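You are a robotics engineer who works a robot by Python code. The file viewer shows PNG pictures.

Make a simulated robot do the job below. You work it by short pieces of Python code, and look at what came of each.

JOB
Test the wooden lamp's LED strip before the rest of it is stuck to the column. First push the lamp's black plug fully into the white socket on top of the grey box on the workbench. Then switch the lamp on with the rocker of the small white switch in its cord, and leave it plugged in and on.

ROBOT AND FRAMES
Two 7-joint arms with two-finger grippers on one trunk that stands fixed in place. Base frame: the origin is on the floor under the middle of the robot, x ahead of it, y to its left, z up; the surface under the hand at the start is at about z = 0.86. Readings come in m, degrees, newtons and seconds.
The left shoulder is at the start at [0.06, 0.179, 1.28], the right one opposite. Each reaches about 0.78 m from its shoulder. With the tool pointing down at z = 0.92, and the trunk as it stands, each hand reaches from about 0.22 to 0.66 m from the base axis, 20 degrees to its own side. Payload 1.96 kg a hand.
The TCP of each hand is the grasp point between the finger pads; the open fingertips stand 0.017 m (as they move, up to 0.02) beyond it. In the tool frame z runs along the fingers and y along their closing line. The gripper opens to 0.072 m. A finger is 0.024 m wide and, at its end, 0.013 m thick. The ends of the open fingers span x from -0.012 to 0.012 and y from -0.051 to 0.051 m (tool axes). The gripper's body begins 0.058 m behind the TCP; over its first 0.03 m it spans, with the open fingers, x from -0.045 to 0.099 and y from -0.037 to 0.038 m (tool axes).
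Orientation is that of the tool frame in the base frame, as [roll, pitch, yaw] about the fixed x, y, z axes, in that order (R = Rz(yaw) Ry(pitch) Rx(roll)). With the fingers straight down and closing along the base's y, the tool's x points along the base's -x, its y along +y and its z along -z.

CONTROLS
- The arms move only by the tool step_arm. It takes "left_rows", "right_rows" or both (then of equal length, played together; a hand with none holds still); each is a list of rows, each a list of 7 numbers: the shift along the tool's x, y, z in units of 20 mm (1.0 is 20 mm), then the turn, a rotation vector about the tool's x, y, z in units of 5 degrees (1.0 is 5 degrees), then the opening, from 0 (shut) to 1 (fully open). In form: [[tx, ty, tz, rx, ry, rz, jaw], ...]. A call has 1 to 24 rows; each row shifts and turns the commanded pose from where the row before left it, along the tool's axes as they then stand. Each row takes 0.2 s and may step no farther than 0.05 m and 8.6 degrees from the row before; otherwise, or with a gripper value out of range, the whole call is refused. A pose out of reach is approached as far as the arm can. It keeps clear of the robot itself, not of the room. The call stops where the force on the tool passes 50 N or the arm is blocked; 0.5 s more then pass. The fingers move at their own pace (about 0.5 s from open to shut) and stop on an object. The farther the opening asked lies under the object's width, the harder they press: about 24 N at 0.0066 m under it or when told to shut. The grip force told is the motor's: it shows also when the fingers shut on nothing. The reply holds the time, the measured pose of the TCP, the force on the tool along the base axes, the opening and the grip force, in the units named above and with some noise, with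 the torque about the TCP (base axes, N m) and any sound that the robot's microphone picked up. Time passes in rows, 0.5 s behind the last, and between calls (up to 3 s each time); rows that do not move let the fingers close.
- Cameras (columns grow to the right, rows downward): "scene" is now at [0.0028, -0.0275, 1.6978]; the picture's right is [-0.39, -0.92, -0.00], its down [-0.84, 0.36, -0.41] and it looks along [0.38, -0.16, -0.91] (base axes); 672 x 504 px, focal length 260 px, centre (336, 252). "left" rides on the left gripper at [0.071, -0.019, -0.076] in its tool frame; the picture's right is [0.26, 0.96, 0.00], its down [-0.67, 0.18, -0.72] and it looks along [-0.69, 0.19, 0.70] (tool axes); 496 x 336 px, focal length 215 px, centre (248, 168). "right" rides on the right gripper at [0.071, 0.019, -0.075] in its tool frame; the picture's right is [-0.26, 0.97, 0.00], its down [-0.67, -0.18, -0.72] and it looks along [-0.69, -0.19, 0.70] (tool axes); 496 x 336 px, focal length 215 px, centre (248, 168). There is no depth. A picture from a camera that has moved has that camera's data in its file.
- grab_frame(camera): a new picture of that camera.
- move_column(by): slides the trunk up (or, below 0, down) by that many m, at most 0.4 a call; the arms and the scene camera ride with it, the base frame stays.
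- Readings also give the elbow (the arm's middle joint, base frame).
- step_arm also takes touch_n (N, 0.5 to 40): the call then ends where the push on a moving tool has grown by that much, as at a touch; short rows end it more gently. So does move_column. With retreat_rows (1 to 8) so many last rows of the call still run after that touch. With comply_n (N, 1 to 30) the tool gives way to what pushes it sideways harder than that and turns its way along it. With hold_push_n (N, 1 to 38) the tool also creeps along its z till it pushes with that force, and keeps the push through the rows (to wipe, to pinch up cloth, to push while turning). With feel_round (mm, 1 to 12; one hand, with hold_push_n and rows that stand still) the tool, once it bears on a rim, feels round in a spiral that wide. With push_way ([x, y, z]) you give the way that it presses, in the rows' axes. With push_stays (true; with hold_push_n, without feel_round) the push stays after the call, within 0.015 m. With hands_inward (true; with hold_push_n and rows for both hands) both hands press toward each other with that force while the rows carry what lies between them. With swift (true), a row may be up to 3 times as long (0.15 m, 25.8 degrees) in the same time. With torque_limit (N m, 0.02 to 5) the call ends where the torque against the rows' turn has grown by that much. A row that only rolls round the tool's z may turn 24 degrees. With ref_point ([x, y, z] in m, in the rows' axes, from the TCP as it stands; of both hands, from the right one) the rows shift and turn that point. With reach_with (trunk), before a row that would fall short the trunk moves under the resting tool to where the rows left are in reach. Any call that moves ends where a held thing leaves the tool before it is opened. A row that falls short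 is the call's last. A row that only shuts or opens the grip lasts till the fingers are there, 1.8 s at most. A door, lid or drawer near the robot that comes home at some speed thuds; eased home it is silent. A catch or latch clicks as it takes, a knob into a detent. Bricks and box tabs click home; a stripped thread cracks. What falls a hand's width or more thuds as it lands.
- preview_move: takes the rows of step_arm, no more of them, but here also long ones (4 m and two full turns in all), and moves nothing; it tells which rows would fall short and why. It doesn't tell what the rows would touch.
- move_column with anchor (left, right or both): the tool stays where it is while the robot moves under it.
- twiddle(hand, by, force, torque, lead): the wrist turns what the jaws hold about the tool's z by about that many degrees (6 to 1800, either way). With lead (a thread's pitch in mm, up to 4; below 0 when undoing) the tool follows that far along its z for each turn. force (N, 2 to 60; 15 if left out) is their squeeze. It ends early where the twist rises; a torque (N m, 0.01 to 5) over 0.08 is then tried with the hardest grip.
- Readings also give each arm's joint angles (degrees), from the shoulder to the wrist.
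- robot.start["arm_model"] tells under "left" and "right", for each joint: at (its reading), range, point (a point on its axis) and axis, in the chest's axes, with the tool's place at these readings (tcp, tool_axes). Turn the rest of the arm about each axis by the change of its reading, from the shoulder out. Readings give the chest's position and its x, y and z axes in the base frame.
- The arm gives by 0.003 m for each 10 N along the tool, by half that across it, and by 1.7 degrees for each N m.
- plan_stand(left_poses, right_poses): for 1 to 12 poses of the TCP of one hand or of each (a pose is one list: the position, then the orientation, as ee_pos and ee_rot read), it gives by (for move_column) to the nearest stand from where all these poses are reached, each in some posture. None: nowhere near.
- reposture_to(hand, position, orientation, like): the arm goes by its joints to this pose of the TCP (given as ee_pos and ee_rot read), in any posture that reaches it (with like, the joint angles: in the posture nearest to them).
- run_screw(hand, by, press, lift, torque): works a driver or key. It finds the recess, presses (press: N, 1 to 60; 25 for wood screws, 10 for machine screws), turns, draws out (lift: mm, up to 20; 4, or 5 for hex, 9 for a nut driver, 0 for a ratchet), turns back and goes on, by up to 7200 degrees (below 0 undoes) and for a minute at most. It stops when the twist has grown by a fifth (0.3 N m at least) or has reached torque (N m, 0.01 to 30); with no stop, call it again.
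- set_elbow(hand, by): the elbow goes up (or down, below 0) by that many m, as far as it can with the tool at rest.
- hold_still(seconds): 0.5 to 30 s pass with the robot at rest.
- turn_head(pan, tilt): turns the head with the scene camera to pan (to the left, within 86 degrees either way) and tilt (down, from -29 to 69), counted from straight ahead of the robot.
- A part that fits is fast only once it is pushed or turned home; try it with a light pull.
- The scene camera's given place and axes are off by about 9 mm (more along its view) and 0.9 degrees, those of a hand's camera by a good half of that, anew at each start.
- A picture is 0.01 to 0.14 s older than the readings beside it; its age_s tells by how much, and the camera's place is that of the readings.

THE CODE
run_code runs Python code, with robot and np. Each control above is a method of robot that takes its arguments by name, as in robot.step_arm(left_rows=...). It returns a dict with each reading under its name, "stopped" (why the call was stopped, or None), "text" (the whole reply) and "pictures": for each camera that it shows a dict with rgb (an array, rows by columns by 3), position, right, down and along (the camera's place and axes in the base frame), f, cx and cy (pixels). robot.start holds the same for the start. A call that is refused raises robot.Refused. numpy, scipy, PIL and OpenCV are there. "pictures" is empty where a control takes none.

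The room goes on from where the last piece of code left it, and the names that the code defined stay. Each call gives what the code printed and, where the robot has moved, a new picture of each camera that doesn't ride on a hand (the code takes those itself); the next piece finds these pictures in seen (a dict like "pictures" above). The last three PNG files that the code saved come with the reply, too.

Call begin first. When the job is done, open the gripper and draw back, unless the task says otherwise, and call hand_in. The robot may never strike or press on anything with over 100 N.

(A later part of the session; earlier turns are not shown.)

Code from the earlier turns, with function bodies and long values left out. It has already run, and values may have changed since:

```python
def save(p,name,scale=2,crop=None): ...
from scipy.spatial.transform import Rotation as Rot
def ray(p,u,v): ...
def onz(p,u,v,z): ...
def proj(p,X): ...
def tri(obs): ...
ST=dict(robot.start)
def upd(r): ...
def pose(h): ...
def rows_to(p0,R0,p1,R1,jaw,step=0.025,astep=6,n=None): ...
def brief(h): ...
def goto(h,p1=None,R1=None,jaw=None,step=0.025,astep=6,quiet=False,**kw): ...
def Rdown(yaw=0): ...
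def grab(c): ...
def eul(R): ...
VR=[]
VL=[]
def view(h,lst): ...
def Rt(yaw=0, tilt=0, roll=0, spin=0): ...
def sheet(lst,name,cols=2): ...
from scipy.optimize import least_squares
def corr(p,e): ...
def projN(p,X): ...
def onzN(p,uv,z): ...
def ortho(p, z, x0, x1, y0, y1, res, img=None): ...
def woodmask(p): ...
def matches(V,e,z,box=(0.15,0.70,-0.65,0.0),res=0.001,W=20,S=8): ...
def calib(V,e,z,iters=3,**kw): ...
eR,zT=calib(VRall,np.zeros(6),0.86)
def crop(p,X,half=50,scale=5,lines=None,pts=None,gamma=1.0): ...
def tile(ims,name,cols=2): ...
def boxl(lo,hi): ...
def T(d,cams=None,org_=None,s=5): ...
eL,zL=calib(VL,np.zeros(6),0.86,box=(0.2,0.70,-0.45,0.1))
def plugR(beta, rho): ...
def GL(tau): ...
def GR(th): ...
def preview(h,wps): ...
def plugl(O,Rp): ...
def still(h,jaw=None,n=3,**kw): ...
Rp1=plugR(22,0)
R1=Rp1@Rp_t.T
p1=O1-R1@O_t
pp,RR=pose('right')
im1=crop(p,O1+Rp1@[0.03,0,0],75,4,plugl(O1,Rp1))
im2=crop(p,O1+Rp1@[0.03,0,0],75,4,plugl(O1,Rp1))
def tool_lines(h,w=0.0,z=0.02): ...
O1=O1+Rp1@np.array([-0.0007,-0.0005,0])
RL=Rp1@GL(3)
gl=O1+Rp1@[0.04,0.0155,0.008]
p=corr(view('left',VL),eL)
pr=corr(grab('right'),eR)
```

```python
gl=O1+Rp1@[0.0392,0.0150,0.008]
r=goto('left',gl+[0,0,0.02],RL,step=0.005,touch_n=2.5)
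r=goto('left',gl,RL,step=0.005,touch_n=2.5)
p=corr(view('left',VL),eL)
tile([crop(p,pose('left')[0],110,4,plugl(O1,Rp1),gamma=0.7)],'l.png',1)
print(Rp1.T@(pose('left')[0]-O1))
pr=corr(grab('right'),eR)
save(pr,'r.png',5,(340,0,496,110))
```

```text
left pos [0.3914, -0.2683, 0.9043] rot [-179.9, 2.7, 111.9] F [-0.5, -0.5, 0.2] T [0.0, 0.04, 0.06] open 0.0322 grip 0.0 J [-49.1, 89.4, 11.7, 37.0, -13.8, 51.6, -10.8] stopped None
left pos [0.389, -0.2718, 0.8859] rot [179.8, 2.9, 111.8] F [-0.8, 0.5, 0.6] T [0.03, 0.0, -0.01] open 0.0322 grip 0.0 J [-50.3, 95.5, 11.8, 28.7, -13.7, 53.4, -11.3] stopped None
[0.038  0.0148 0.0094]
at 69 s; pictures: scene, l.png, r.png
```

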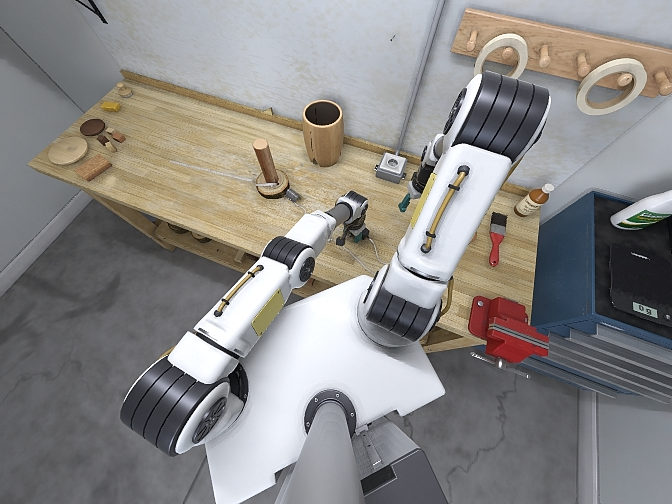

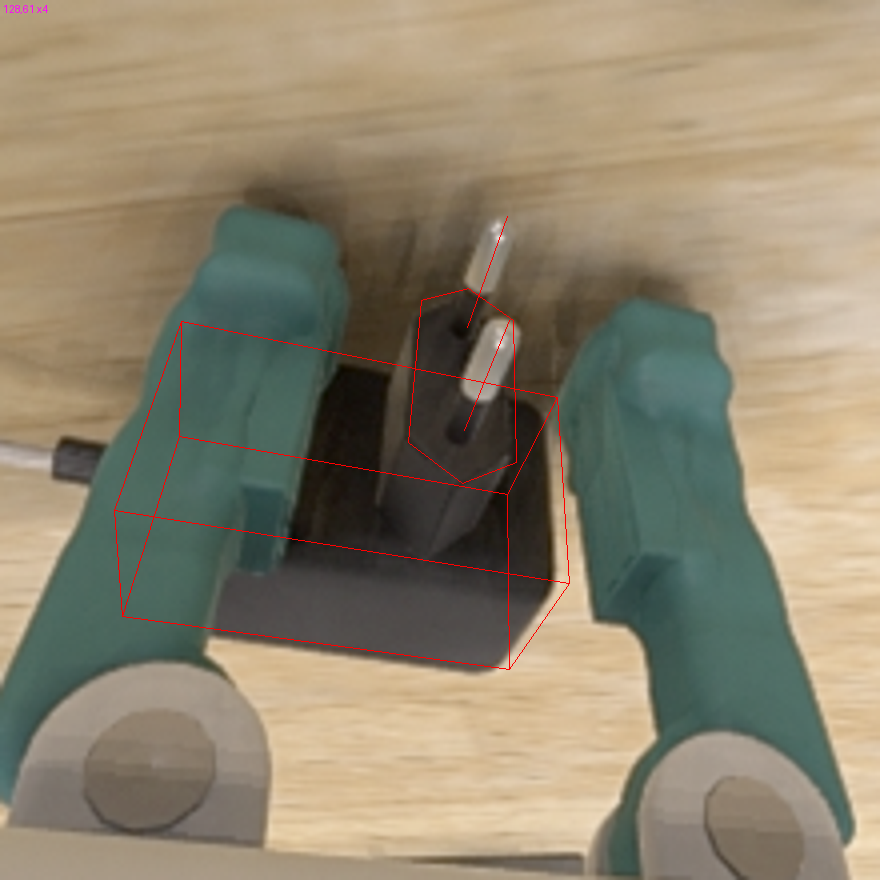

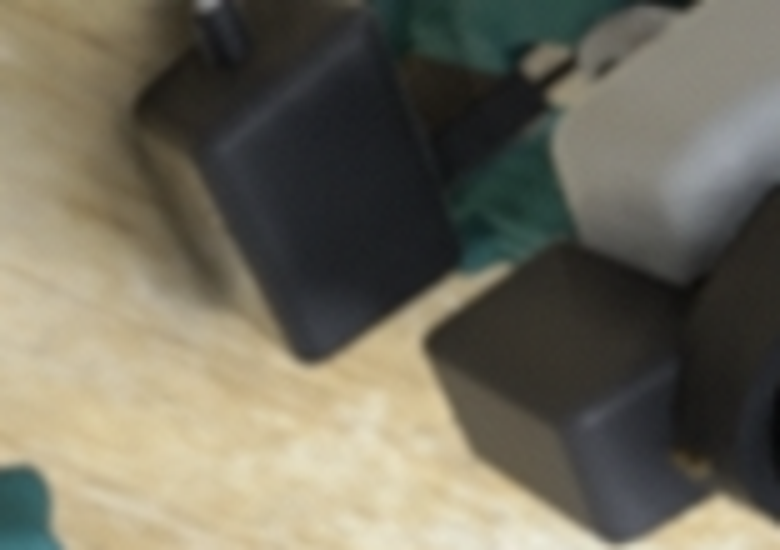

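```python
r=still('left',0.25,2)
r=still('left',0.0,3)
pl,Rl=pose('left')
OL_t=Rl.T@(O1-pl);RpL_t=Rl.T@Rp1
p=corr(grab('left'),eL);im1=crop(p,pose('left')[0],75,4,plugl(O1,Rp1),gamma=0.7)
r=goto('left',pl+[0,0,0.03],Rl,step=0.008)
r=still('left');print(ST['left_mean force'])
pl,Rl=pose('left')
p=corr(grab('left'),eL);im2=crop(p,pose('left')[0],75,4,plugl(pl+Rl@OL_t,Rl@RpL_t),gamma=0.7)
tile([im1,im2],'l.png')
```

```text
left pos [0.389, -0.2718, 0.8855] rot [179.8, 2.9, 111.8] F [0.6, 0.6, 0.4] T [-0.02, -0.01, 0.01] open 0.0177 grip 0.0 J [-50.3, 95.8, 11.8, 28.3, -13.7, 53.6, -11.4] stopped None
left pos [0.389, -0.2717, 0.886] rot [179.7, 2.8, 111.8] F [-0.5, 0.7, 0.3] T [0.0, 0.04, 0.0] open 0.014 grip 23.8 J [-50.3, 95.7, 11.8, 28.2, -13.7, 53.8, -11.4] stopped None
left pos [0.3888, -0.2721, 0.9147] rot [179.7, 2.8, 111.8] F [0.2, 0.4, 0.2] T [0.05, -0.03, 0.0] open 0.014 grip 24.4 J [-49.4, 87.2, 11.5, 39.1, -13.8, 51.7, -10.1] stopped None
left pos [0.3889, -0.2722, 0.9144] rot [179.7, 2.8, 111.8] F [0.2, 0.1, -0.3] T [0.01, 0.01, 0.0] open 0.014 grip 24.1 J [-49.4, 87.3, 11.5, 39.0, -13.8, 51.7, -10.1] stopped None
[-0.21, 0.16, -0.4]
at 73 s; pictures: scene, l.png
```

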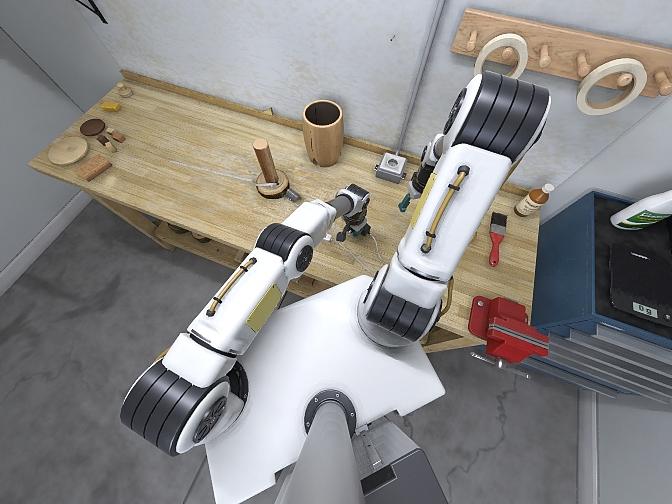

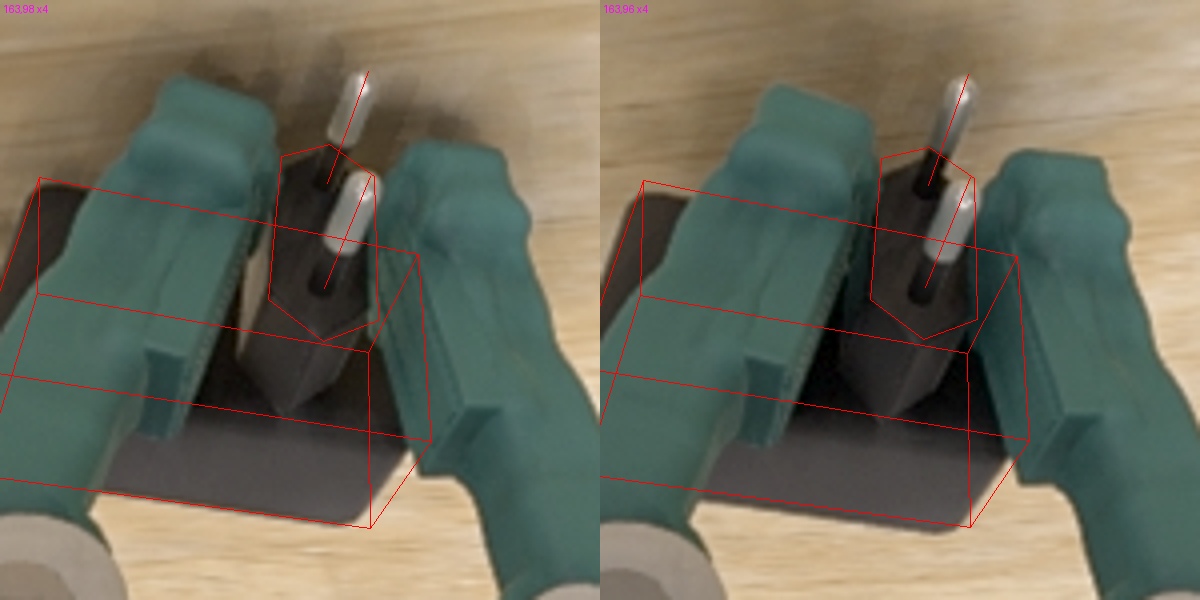

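```python
def plug_pose(h='left'):
    pp,RR=pose(h)
    return (pp+RR@OL_t,RR@RpL_t) if h=='left' else (pp+RR@OR_t,RR@RpR_t)
Rp2=plugR(5,55);O2=np.array([0.40,-0.26,0.98])-Rp2@np.array([0.04,0.009,0])
RL2=Rp2@RpL_t.T;pL2=O2-RL2@OL_t
r=goto('left',[0.39,-0.26,0.95],RL2@Rot.from_matrix(RL2.T@Rl).__pow__(0.7).as_matrix() if hasattr(Rot,'__pow__') else Rl,step=0.01,astep=4)
r=goto('left',pL2,RL2,step=0.01,astep=4)
r=still('left')
O,Rp=plug_pose()
p=corr(grab('left'),eL);im1=crop(p,pose('left')[0],110,3,plugl(O,Rp),gamma=0.7)
tile([im1],'l.png',1)
TH=40
gR=O+Rp@[0.036,-0.026,0];RR2=Rp@GR(TH)
pre=gR-RR2[:,2]*0.08
print(pre,eul(RR2))
preview('right',[(pre,RR2),(gR,RR2)])
```

```text
left pos [0.3893, -0.2588, 0.9508] rot [-178.7, 19.3, 107.5] F [-0.6, -0.5, -0.1] T [0.03, 0.0, 0.0] open 0.0138 grip 23.7 J [-38.9, 69.1, 17.1, 73.2, -14.0, 22.4, -17.8] stopped None
left pos [0.3982, -0.2483, 0.9816] rot [179.6, 58.5, 94.6] F [0.2, 0.0, -0.5] T [0.02, -0.02, -0.02] open 0.0138 grip 23.9 J [5.0, 92.3, 57.5, 89.9, -40.0, -1.5, -52.3] stopped None
left pos [0.3982, -0.2482, 0.9812] rot [179.8, 58.3, 94.6] F [0.4, 1.2, -0.7] T [0.0, -0.03, 0.03] open 0.0138 grip 23.5 J [5.1, 92.3, 57.5, 89.9, -39.9, -1.5, -52.2] stopped None
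[ 0.3505 -0.318   1.0603] [138.21166623587138, 31.791289532412275, 159.265668405492]
right every row is in reach
at 78 s; pictures: scene, l.png
```

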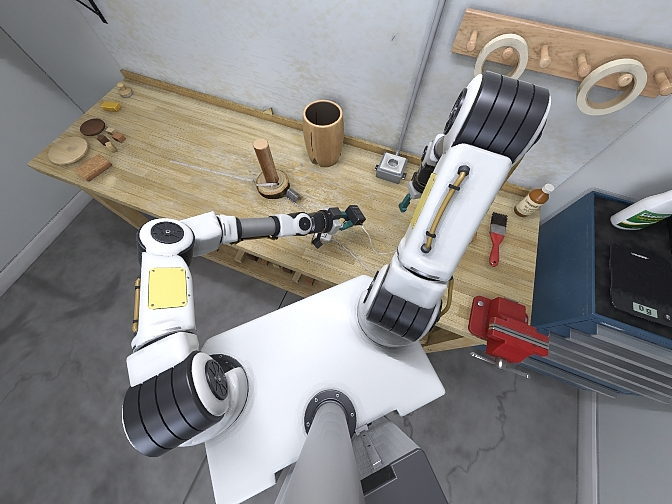

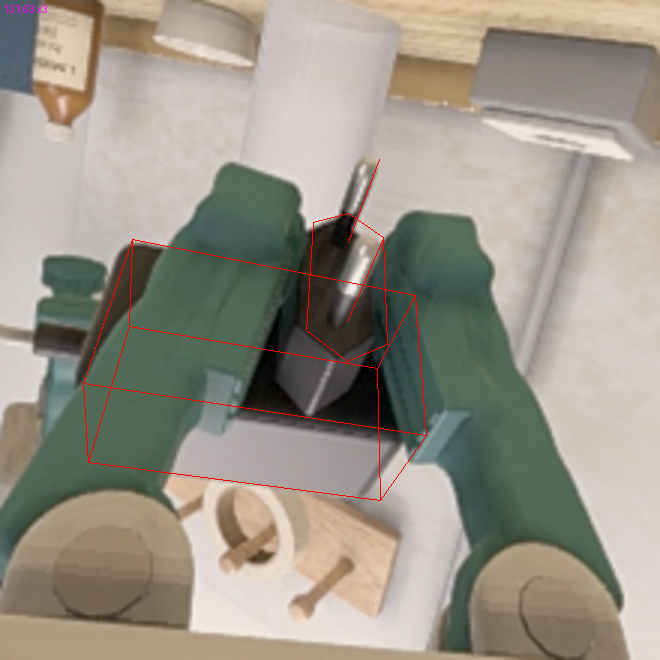

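```python
r=goto('right',pre,RR2,jaw=0.85,step=0.012,astep=5)
O,Rp=plug_pose()
p=corr(view('right',VR),eR)
tile([crop(p,O+Rp@[0.03,-0.01,0],110,4,plugl(O,Rp),gamma=0.7)],'r.png',1)
save(grab('left'),'l.png')
```

```text
right pos [0.3518, -0.3175, 1.0608] rot [138.6, 31.5, 159.2] F [-0.5, -0.5, -0.3] T [0.01, -0.01, -0.03] open 0.0612 grip 0.0 J [103.6, 54.2, 50.8, 131.7, 27.2, 22.1, -81.3] stopped None
at 80 s; pictures: scene, r.png, l.png
```

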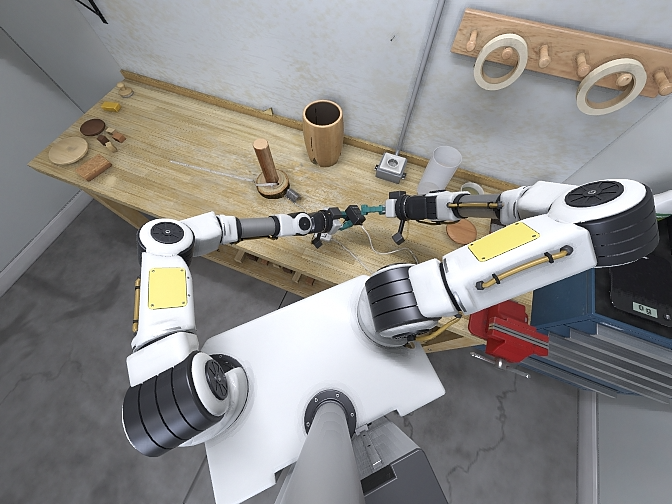

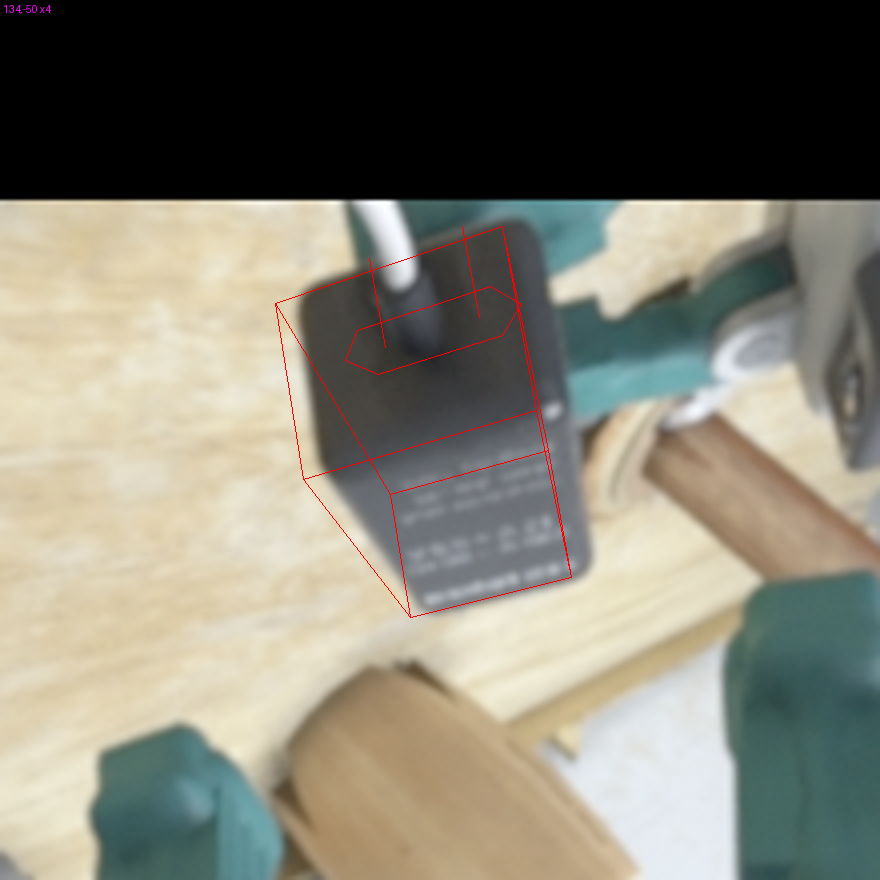

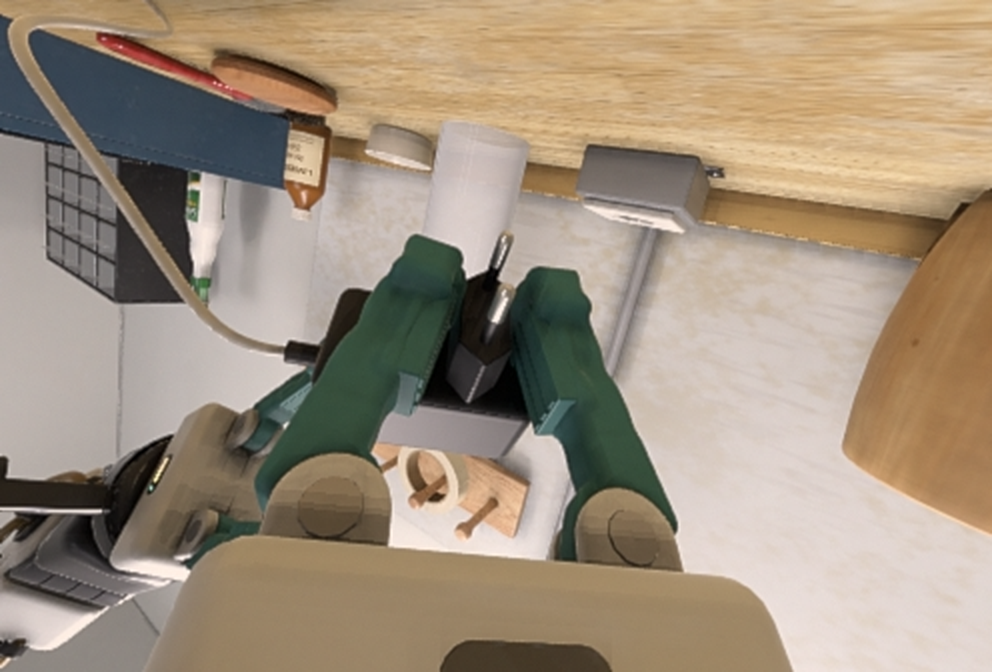

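```python
O3=O+Rp@[0,0,0.0033];Rp3=Rp.copy()
gR=O3+Rp3@[0.036,-0.026,0];RR2=Rp3@GR(TH)
r=goto('right',gR-RR2[:,2]*0.04,RR2,jaw=0.75,step=0.008,touch_n=2.5)
p=corr(view('right',VR),eR)
tile([crop(p,O3+Rp3@[0.03,-0.01,0],110,4,plugl(O3,Rp3),gamma=0.7)],'r.png',1)
save(grab('left'),'l.png')
print(Rp3.T@(pose('right')[0]-O3))
```

```text
right pos [0.3734, -0.2953, 1.0376] rot [138.0, 31.8, 159.2] F [-0.3, -0.4, -0.2] T [0.0, 0.01, 0.01] open 0.0542 grip 0.0 J [98.4, 61.6, 49.8, 129.8, 27.0, 15.7, -82.2] stopped None
[ 0.0097 -0.0567  0.001 ]
at 83 s; pictures: scene, r.png, l.png
```

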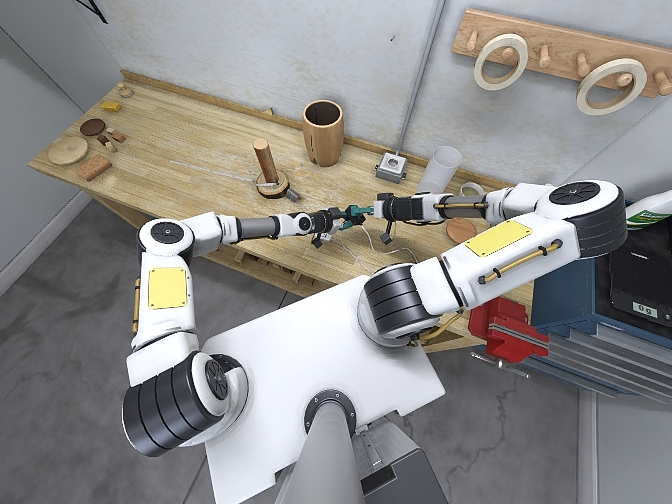

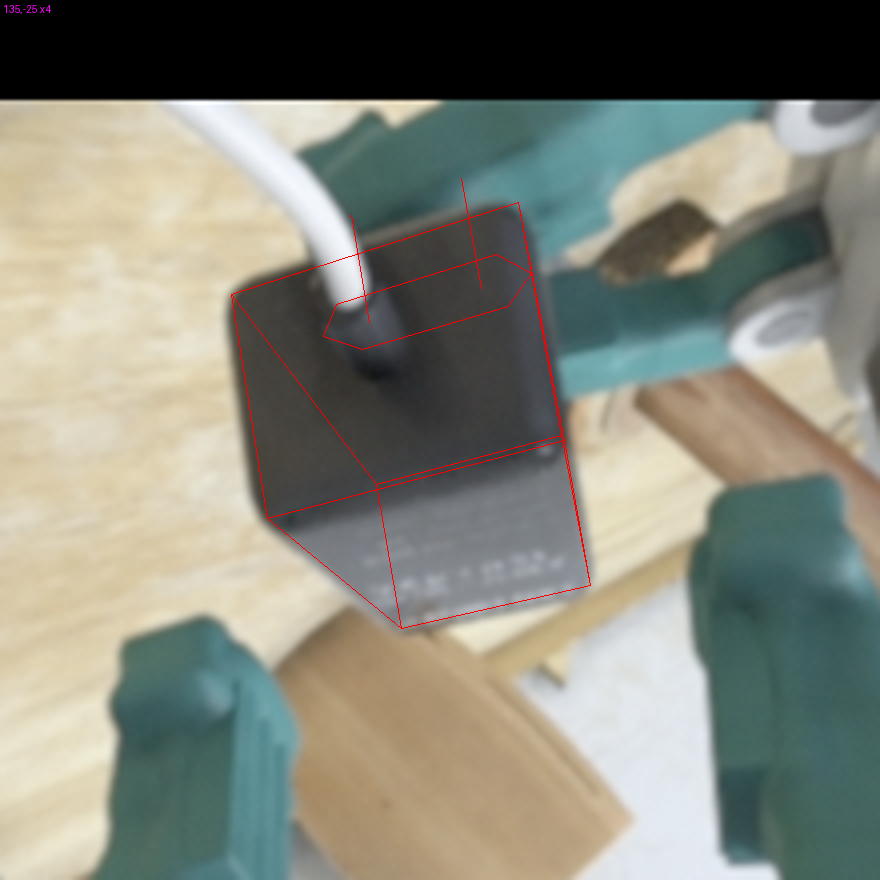

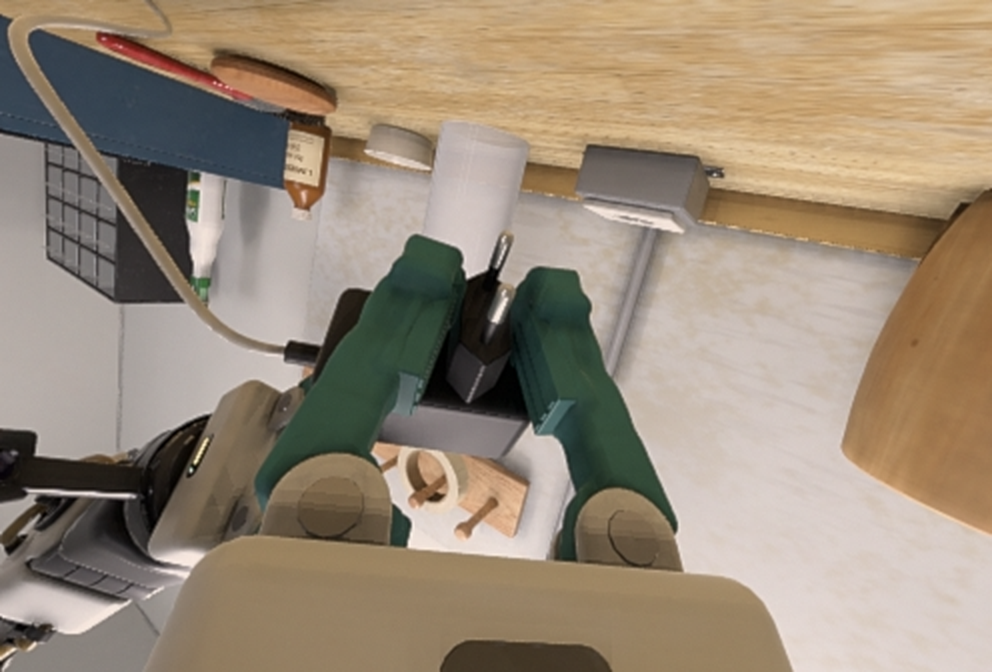

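```python
gR=O3+Rp3@[0.037,-0.0238,0]
r=goto('right',gR-RR2[:,2]*0.015,RR2,step=0.005,touch_n=2.5)
r=goto('right',gR,RR2,step=0.004,touch_n=2.5)
brief('left')
p=corr(view('right',VR),eR)
tile([crop(p,O3+Rp3@[0.02,-0.01,0],110,4,plugl(O3,Rp3),gamma=0.7)],'r.png',1)
save(grab('left'),'l.png')
print(Rp3.T@(pose('right')[0]-O3))
```

```text
right pos [0.3902, -0.2837, 1.0182] rot [137.9, 31.8, 159.4] F [-0.2, -0.4, 0.1] T [0.0, 0.0, 0.03] open 0.0542 grip 0.0 J [94.4, 66.8, 48.9, 127.3, 26.7, 11.8, -82.7] stopped None
right pos [0.3984, -0.2756, 1.0102] rot [138.4, 31.5, 159.5] F [-0.8, -0.1, 0.2] T [0.0, -0.02, 0.04] open 0.0542 grip 0.1 J [92.2, 69.0, 48.8, 126.4, 26.7, 9.0, -82.7] stopped None
left pos [0.3982, -0.2483, 0.9812] rot [179.8, 58.3, 94.6] F [0.6, -0.2, -1.3] T [0.03, 0.02, 0.0] open 0.0138 grip 23.5 J [5.1, 92.3, 57.5, 89.9, -40.0, -1.4, -52.3] stopped None
[ 0.0363 -0.0242  0.    ]
at 86 s; pictures: scene, r.png, l.png
```

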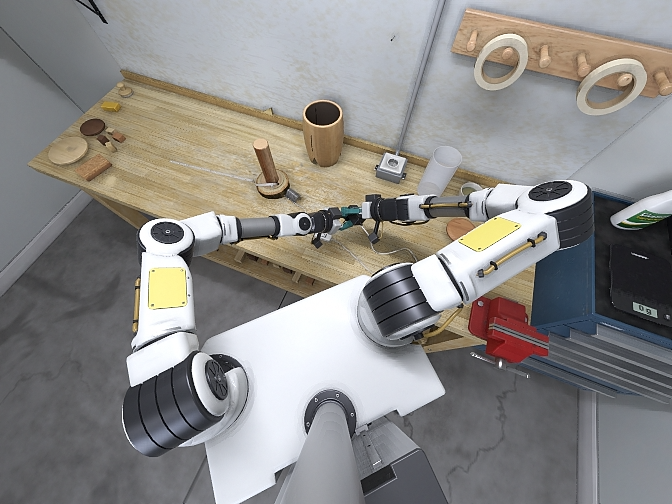

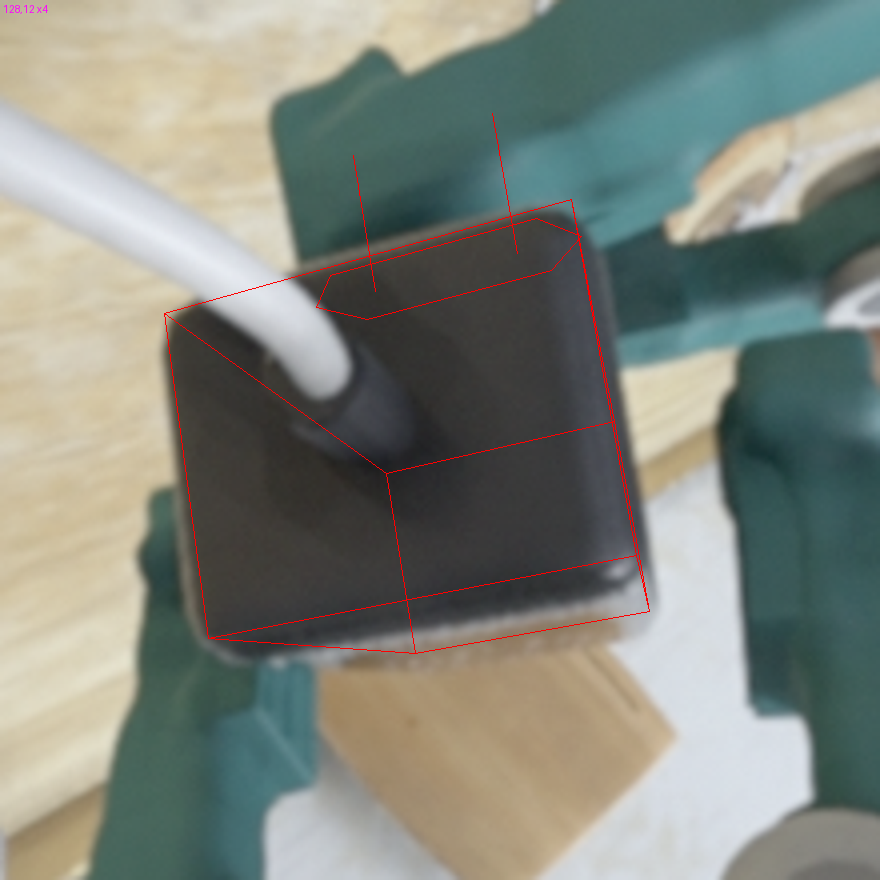

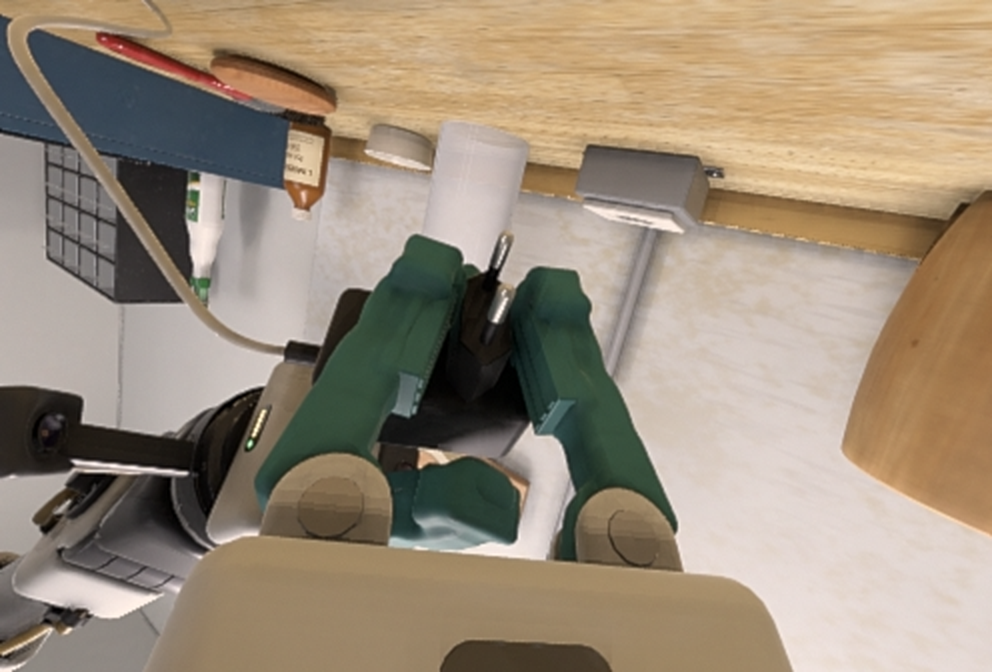

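```python
r=still('right',0.58,2)
r=still('right',0.0,4)
brief('left')
p=corr(view('right',VR),eR)
tile([crop(p,O3+Rp3@[0.02,-0.01,0],110,4,plugl(O3,Rp3),gamma=0.7)],'r.png',1)
save(grab('left'),'l.png')
pr_,Rr_=pose('right')
OR_t=Rr_.T@(O3-pr_);RpR_t=Rr_.T@Rp3
```

```text
right pos [0.398, -0.2753, 1.0101] rot [138.5, 31.8, 159.2] F [0.1, 0.5, 0.1] T [0.01, -0.02, 0.01] open 0.0421 grip 0.0 J [92.5, 69.3, 49.0, 126.6, 26.6, 8.6, -82.8] stopped None
right pos [0.3984, -0.2751, 1.0097] rot [138.6, 31.9, 159.2] F [2.5, -1.8, 0.6] T [-0.07, -0.01, -0.04] open 0.0379 grip 23.9 J [92.7, 69.6, 49.1, 126.7, 26.5, 8.3, -83.0] stopped None
left pos [0.3975, -0.2483, 0.9817] rot [179.5, 58.3, 94.4] F [-1.8, 0.9, -1.4] T [0.07, -0.08, 0.02] open 0.0138 grip 24.0 J [5.2, 92.3, 57.5, 90.1, -40.0, -1.5, -52.4] stopped None
at 88 s; pictures: scene, r.png, l.png
```

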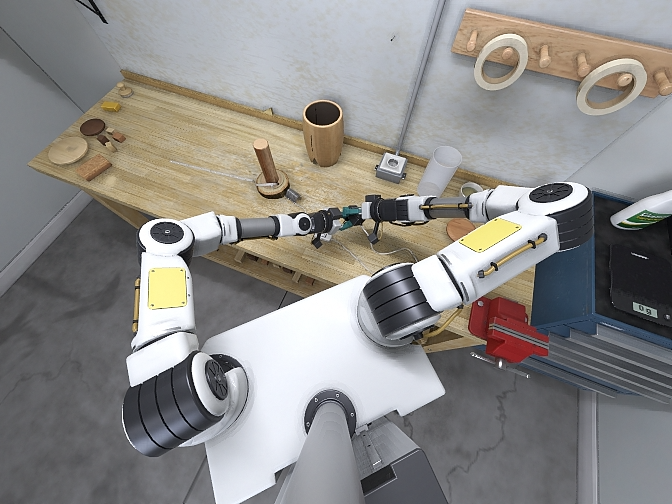

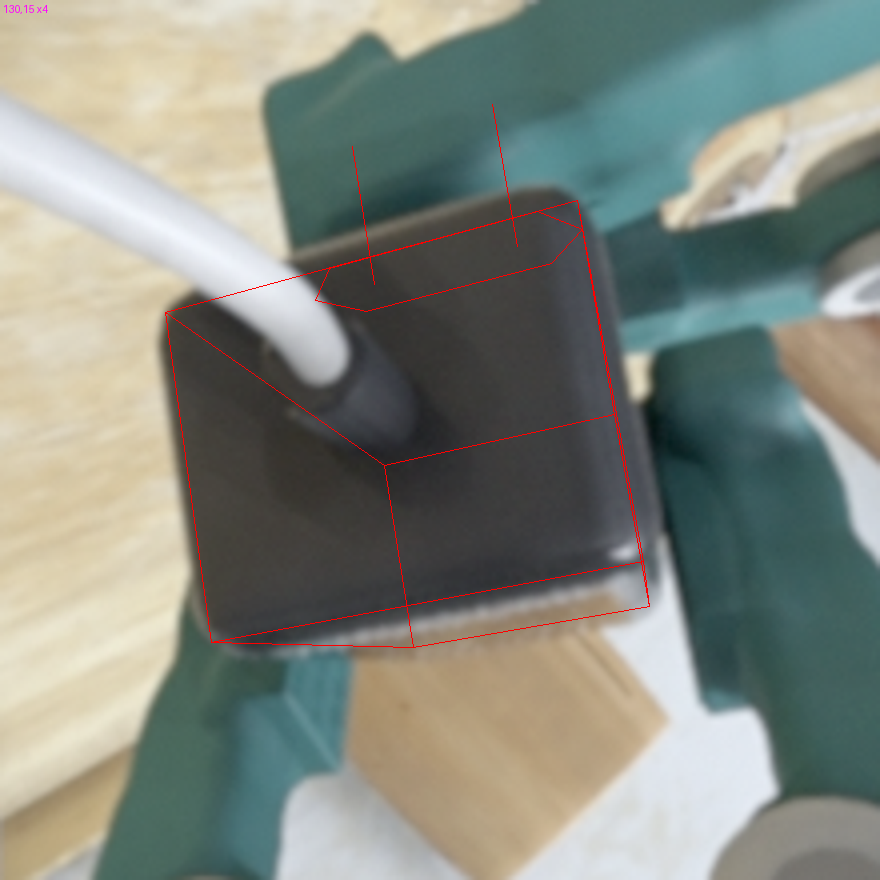

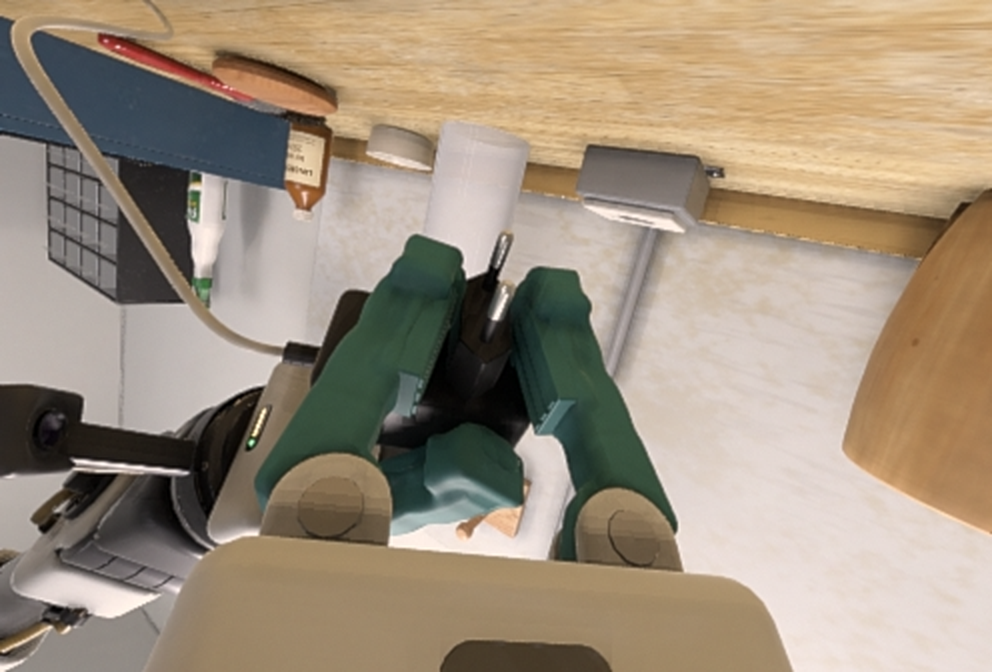

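```python
r=still('left',0.5,4)
pl,Rl=pose('left')
r=goto('left',pl+Rl[:,0]*0.004-Rl[:,2]*0.05,Rl,step=0.01,touch_n=3)
r=still('left',1.0,3)
brief('right')
O,Rp=plug_pose('right')
H=[]  # (left view, right tool pose)
p=corr(view('right',VR),eR);Rhold0=p
tile([crop(p,O+Rp@[0.02,-0.0,0],110,4,plugl(O,Rp),gamma=0.7)],'r.png',1)
p=corr(grab('left'),eL);H.append((p,pose('right')))
tile([crop(p,O+Rp@[0.03,0.005,0],80,5,plugl(O,Rp),gamma=0.7)],'l.png',1)
```

```text
left pos [0.3985, -0.2484, 0.982] rot [179.6, 58.3, 94.5] F [0.1, -0.8, 0.1] T [0.0, 0.0, -0.04] open 0.0365 grip 0.0 J [5.1, 92.2, 57.6, 89.9, -40.0, -1.3, -52.3] stopped None
left pos [0.3927, -0.205, 1.0032] rot [179.6, 58.3, 94.5] F [-0.6, -0.7, 0.5] T [0.0, 0.02, -0.01] open 0.0365 grip 0.0 J [14.0, 87.0, 57.0, 100.8, -40.3, -2.1, -52.4] stopped None
left pos [0.3922, -0.2052, 1.0031] rot [179.7, 58.2, 94.6] F [-0.5, 0.2, 0.0] T [-0.01, -0.04, 0.01] open 0.0719 grip 0.1 J [13.9, 86.9, 57.0, 100.8, -40.3, -2.2, -52.3] stopped None
right pos [0.3986, -0.2739, 1.0111] rot [138.5, 32.0, 159.2] F [0.4, 0.8, 0.8] T [-0.02, -0.03, 0.02] open 0.0379 grip 23.8 J [92.8, 69.5, 49.1, 126.7, 26.5, 8.4, -83.0] stopped None
at 93 s; pictures: scene, r.png, l.png
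```

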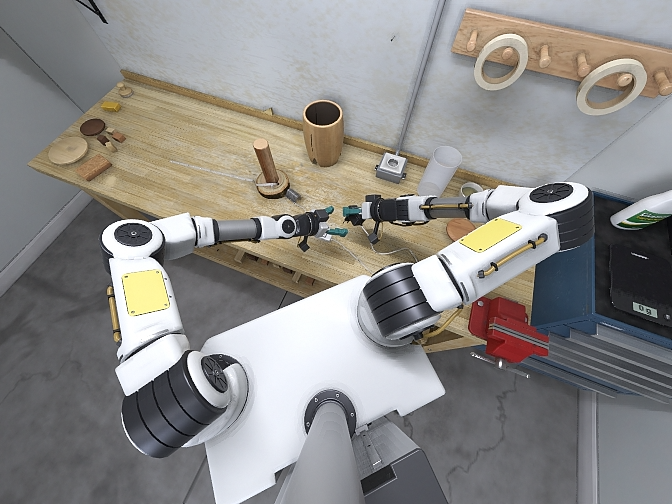

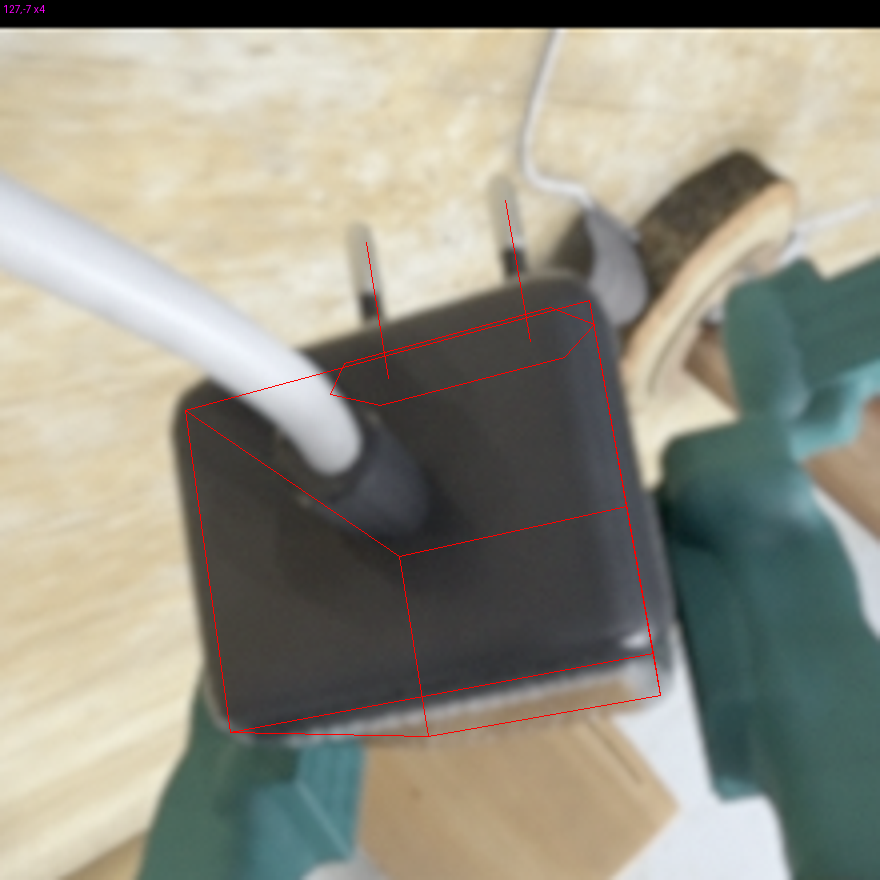

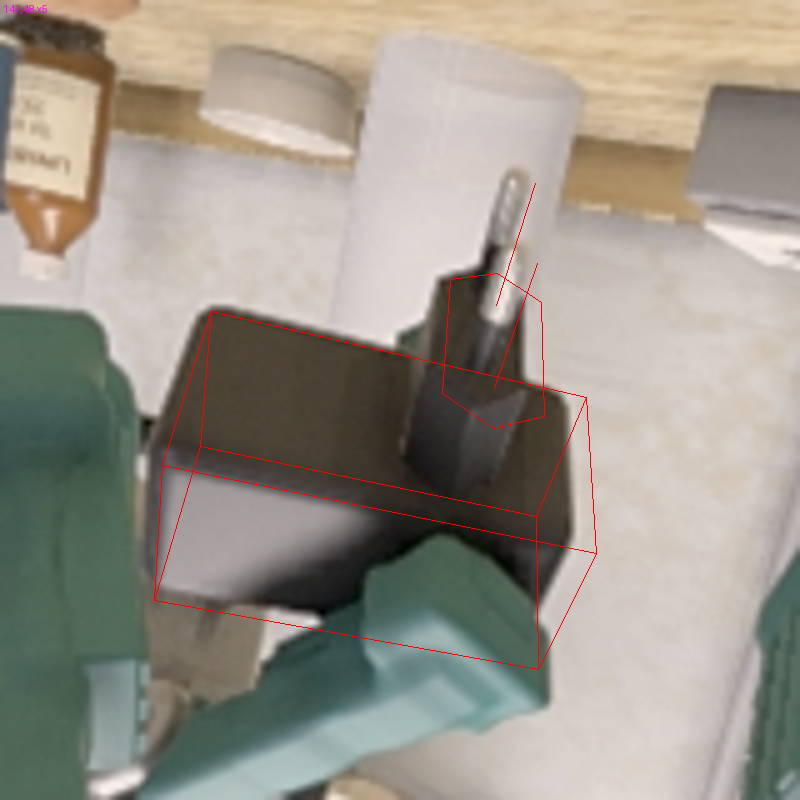

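```python
def place(Opin,Rp,**kw):
    # put the midpoint of the pin tips at Opin with plug axes Rp
    RR=Rp@RpR_t.T;pp=Opin-RR@(OR_t+RpR_t@np.array([0.04,0.037,0]))
    return goto('right',pp,RR,**kw)
ims=[]
for beta in (5,-20,-50):
    r=place(np.array([0.42,-0.30,0.965]),plugR(beta,90),step=0.01,astep=4)
    O,Rp=plug_pose('right')
    p=corr(grab('left'),eL);H.append((p,pose('right')))
    ims.append(crop(p,O+Rp@[0.035,0.008,0],60,5,None,gamma=0.7))
p=H[0][0];pp,RR=H[0][1]
ims.insert(0,crop(p,pp+RR@(OR_t+RpR_t@[0.035,0.008,0]),60,5,None,gamma=0.7))
tile(ims,'l.png')
p=corr(view('right',VR),eR);Rhold1=p
tile([crop(p,O+Rp@[0.02,-0.0,0],110,4,plugl(O,Rp),gamma=0.7)],'r.png',1)
```

```text
right pos [0.4152, -0.3011, 1.0243] rot [-179.9, 40.0, -175.1] F [0.6, -0.3, -0.9] T [0.0, -0.03, -0.02] open 0.0379 grip 23.9 J [86.7, 61.4, 53.5, 135.1, 21.6, -24.0, -88.1] stopped None
right pos [0.4171, -0.2969, 1.0248] rot [-179.3, 40.3, 160.3] F [-0.1, -0.2, 0.1] T [0.0, -0.01, 0.02] open 0.0379 grip 24.0 J [80.8, 66.8, 57.4, 138.2, 30.0, -52.0, -73.0] stopped None
right pos [0.4166, -0.2987, 1.0264] rot [-179.5, 39.8, 130.2] F [0.3, -0.1, -0.4] T [0.01, -0.01, -0.02] open 0.0379 grip 23.6 J [70.6, 74.4, 62.1, 132.7, 45.1, -78.5, -55.5] stopped None
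at 100 s; pictures: scene, l.png, r.png
```

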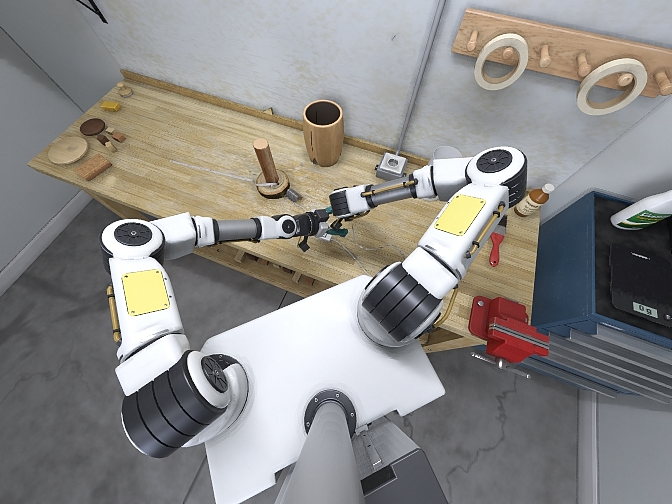

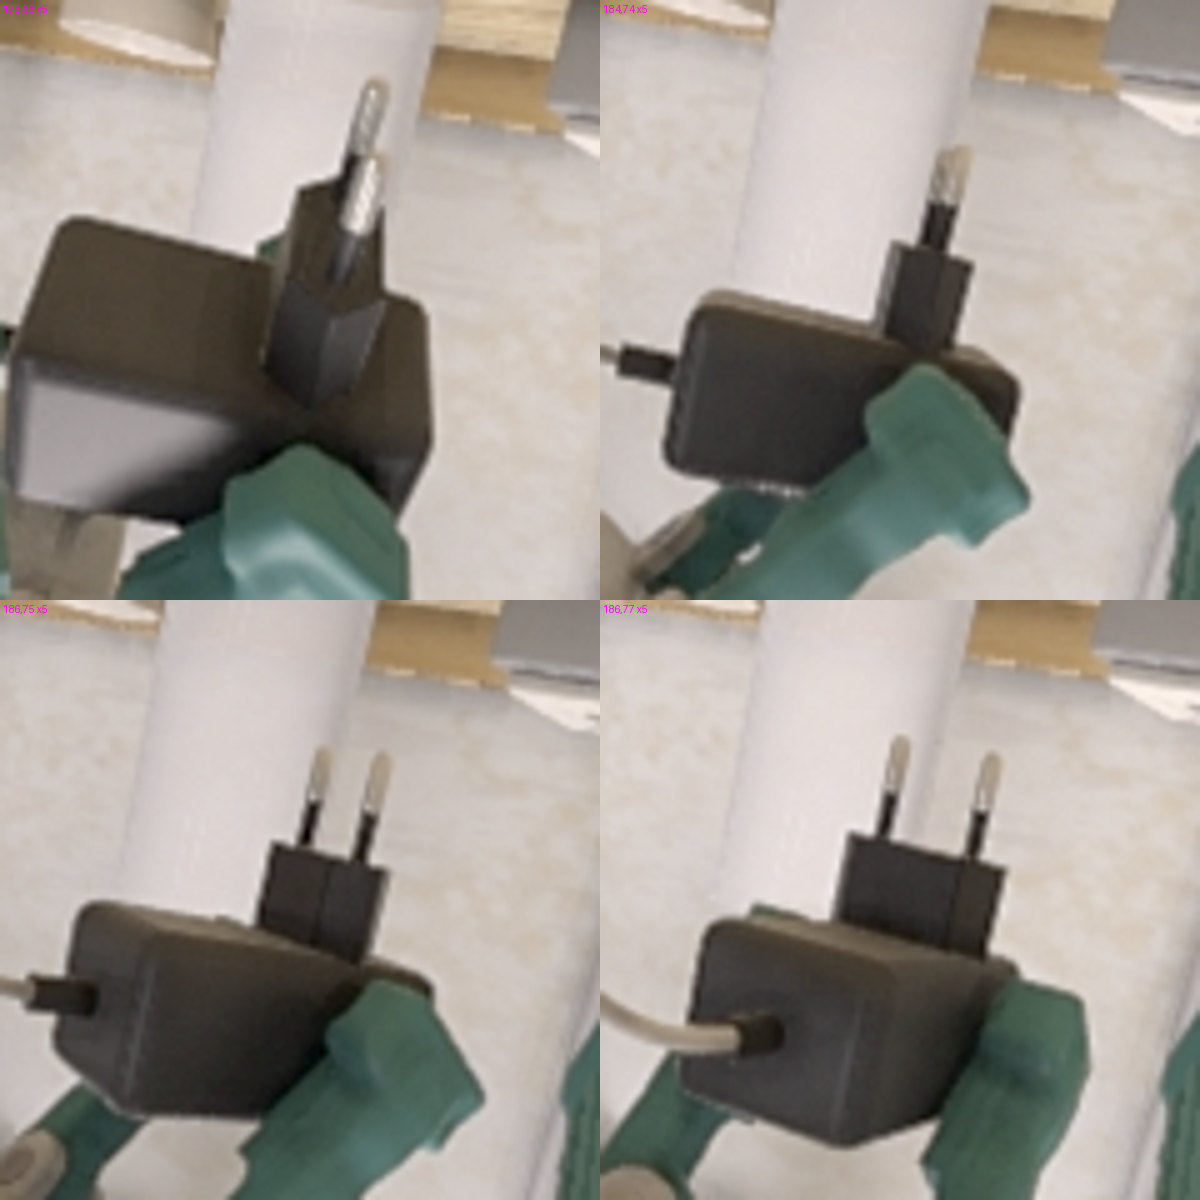

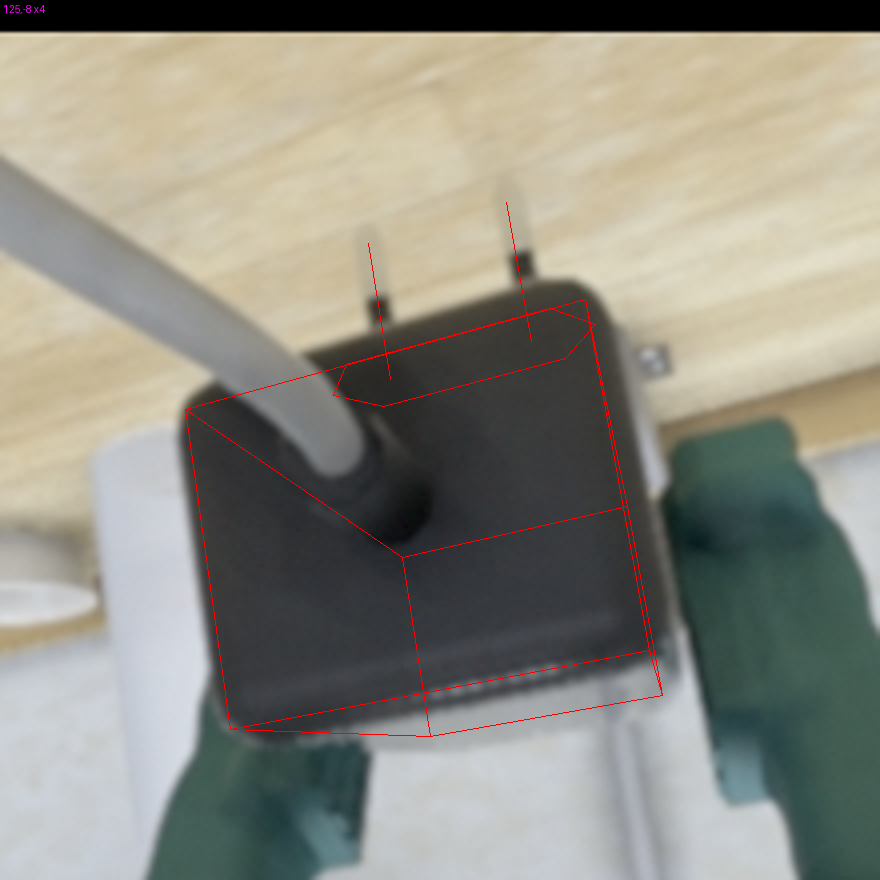

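```python
oH={0:(175,66,0,0),1:(184,74,600,0),2:(186,75,0,600),3:(186,77,600,600)}
obs={'tn':{0:(377,152),1:(947,150),2:(384,751),3:(993,751)},'tf':{0:(377,77),1:(963,145),2:(324,746),3:(902,735)},
'bn':{0:(353,232),2:(369,812),3:(982,811)},'bf':{0:(361,152),2:(313,801),3:(891,791)},
'rn':{0:(338,279),2:(360,861),3:(972,858)},'rf':{2:(306,846),3:(883,837)},
'rel':{1:(621,359),2:(29,991),3:(742,1038)},'relb':{1:(676,371),2:(92,1000),3:(772,1033)}}
obsR={'bf':(376,298),'bn':(520,252),'tf':(367,225),'tn':(508,178)}
def model(x):
    ab,rb,ra,rb2=x[6:10]
    return {'tn':[0.04,0.037,0.0095],'tf':[0.04,0.037,-0.0095],'bn':[0.04,ab,0.0095],'bf':[0.04,ab,-0.0095],'rn':[0.04,0.018,0.0095],'rf':[0.04,0.018,-0.0095],'rel':[rb,ra,0],'relb':[rb2,ra,0]}
def f(x):
    Rp_=RpR_t@Rot.from_rotvec(x[3:6]).as_matrix();O_=OR_t+RpR_t@x[:3];m=model(x);res=[]
    for k,d in obs.items():
        for i,(u,v) in d.items():
            p,(pp,RR)=H[i]
            X=pp+RR@(O_+Rp_@m[k])+x[10:13]+x[13+3*i:16+3*i]
            res+=list((proj(p,X)-[oH[i][0]+(u-oH[i][2])/5,oH[i][1]+(v-oH[i][3])/5])/0.5)
    pp,RR=Rhold1['tool']
    for k,(u,v) in obsR.items():
        res+=list((proj(Rhold1,pp+RR@(O_+Rp_@m[k]))-[125+u/4,-8+v/4])/1.5)
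    return np.r_[res,x[10:13]/0.002,x[13:]/0.0005,(x[8]+0.015)/0.001,x[9]/0.001]
s=least_squares(f,np.r_[np.zeros(6),0.028,-0.01,-0.015,0,np.zeros(15)],x_scale=0.001)
x=s.x;print(x[:3]*1000,np.degrees(x[3:6]),x[6:13]*1000,np.sqrt(np.mean(s.fun**2)))
print(np.sqrt(np.diag(np.linalg.inv(s.jac.T@s.jac)))[:6]*1000)
OR_t0,RpR_t0=OR_t.copy(),RpR_t.copy()
OR_t=OR_t0+RpR_t0@x[:3];RpR_t=RpR_t0@Rot.from_rotvec(x[3:6]).as_matrix()
print('tip in tool',OR_t+RpR_t@[0.04,0.037,0],'before',OR_t0+RpR_t0@[0.04,0.037,0],RpR_t)
CR=[corr(p,eR) for p in VR]
tile([crop(CR[i],[0.59,-0.533,0.905],50,6) for i in (0,1,3,5)],'r.png')
print(ST['right_elbow'])
```

```text
[-3.1463  1.3842  0.6936] [-1.6582 -1.0557 -0.4314] [ 26.3846 -10.8045 -14.3933  -0.6707   0.7981  -1.192    0.2205] 1.3390317340415643
[ 0.9003  0.7549  0.4305  7.9651  8.4416 10.5574]
tip in tool [0.0391 0.0006 0.0476] before [0.0362 0.0002 0.0487] [[-0.7693  0.6381  0.0322]
 [ 0.0228 -0.0228  0.9995]
 [ 0.6385  0.7696  0.003 ]]
[0.1769, -0.4159, 1.3373]
at 100 s; pictures: r.png
```

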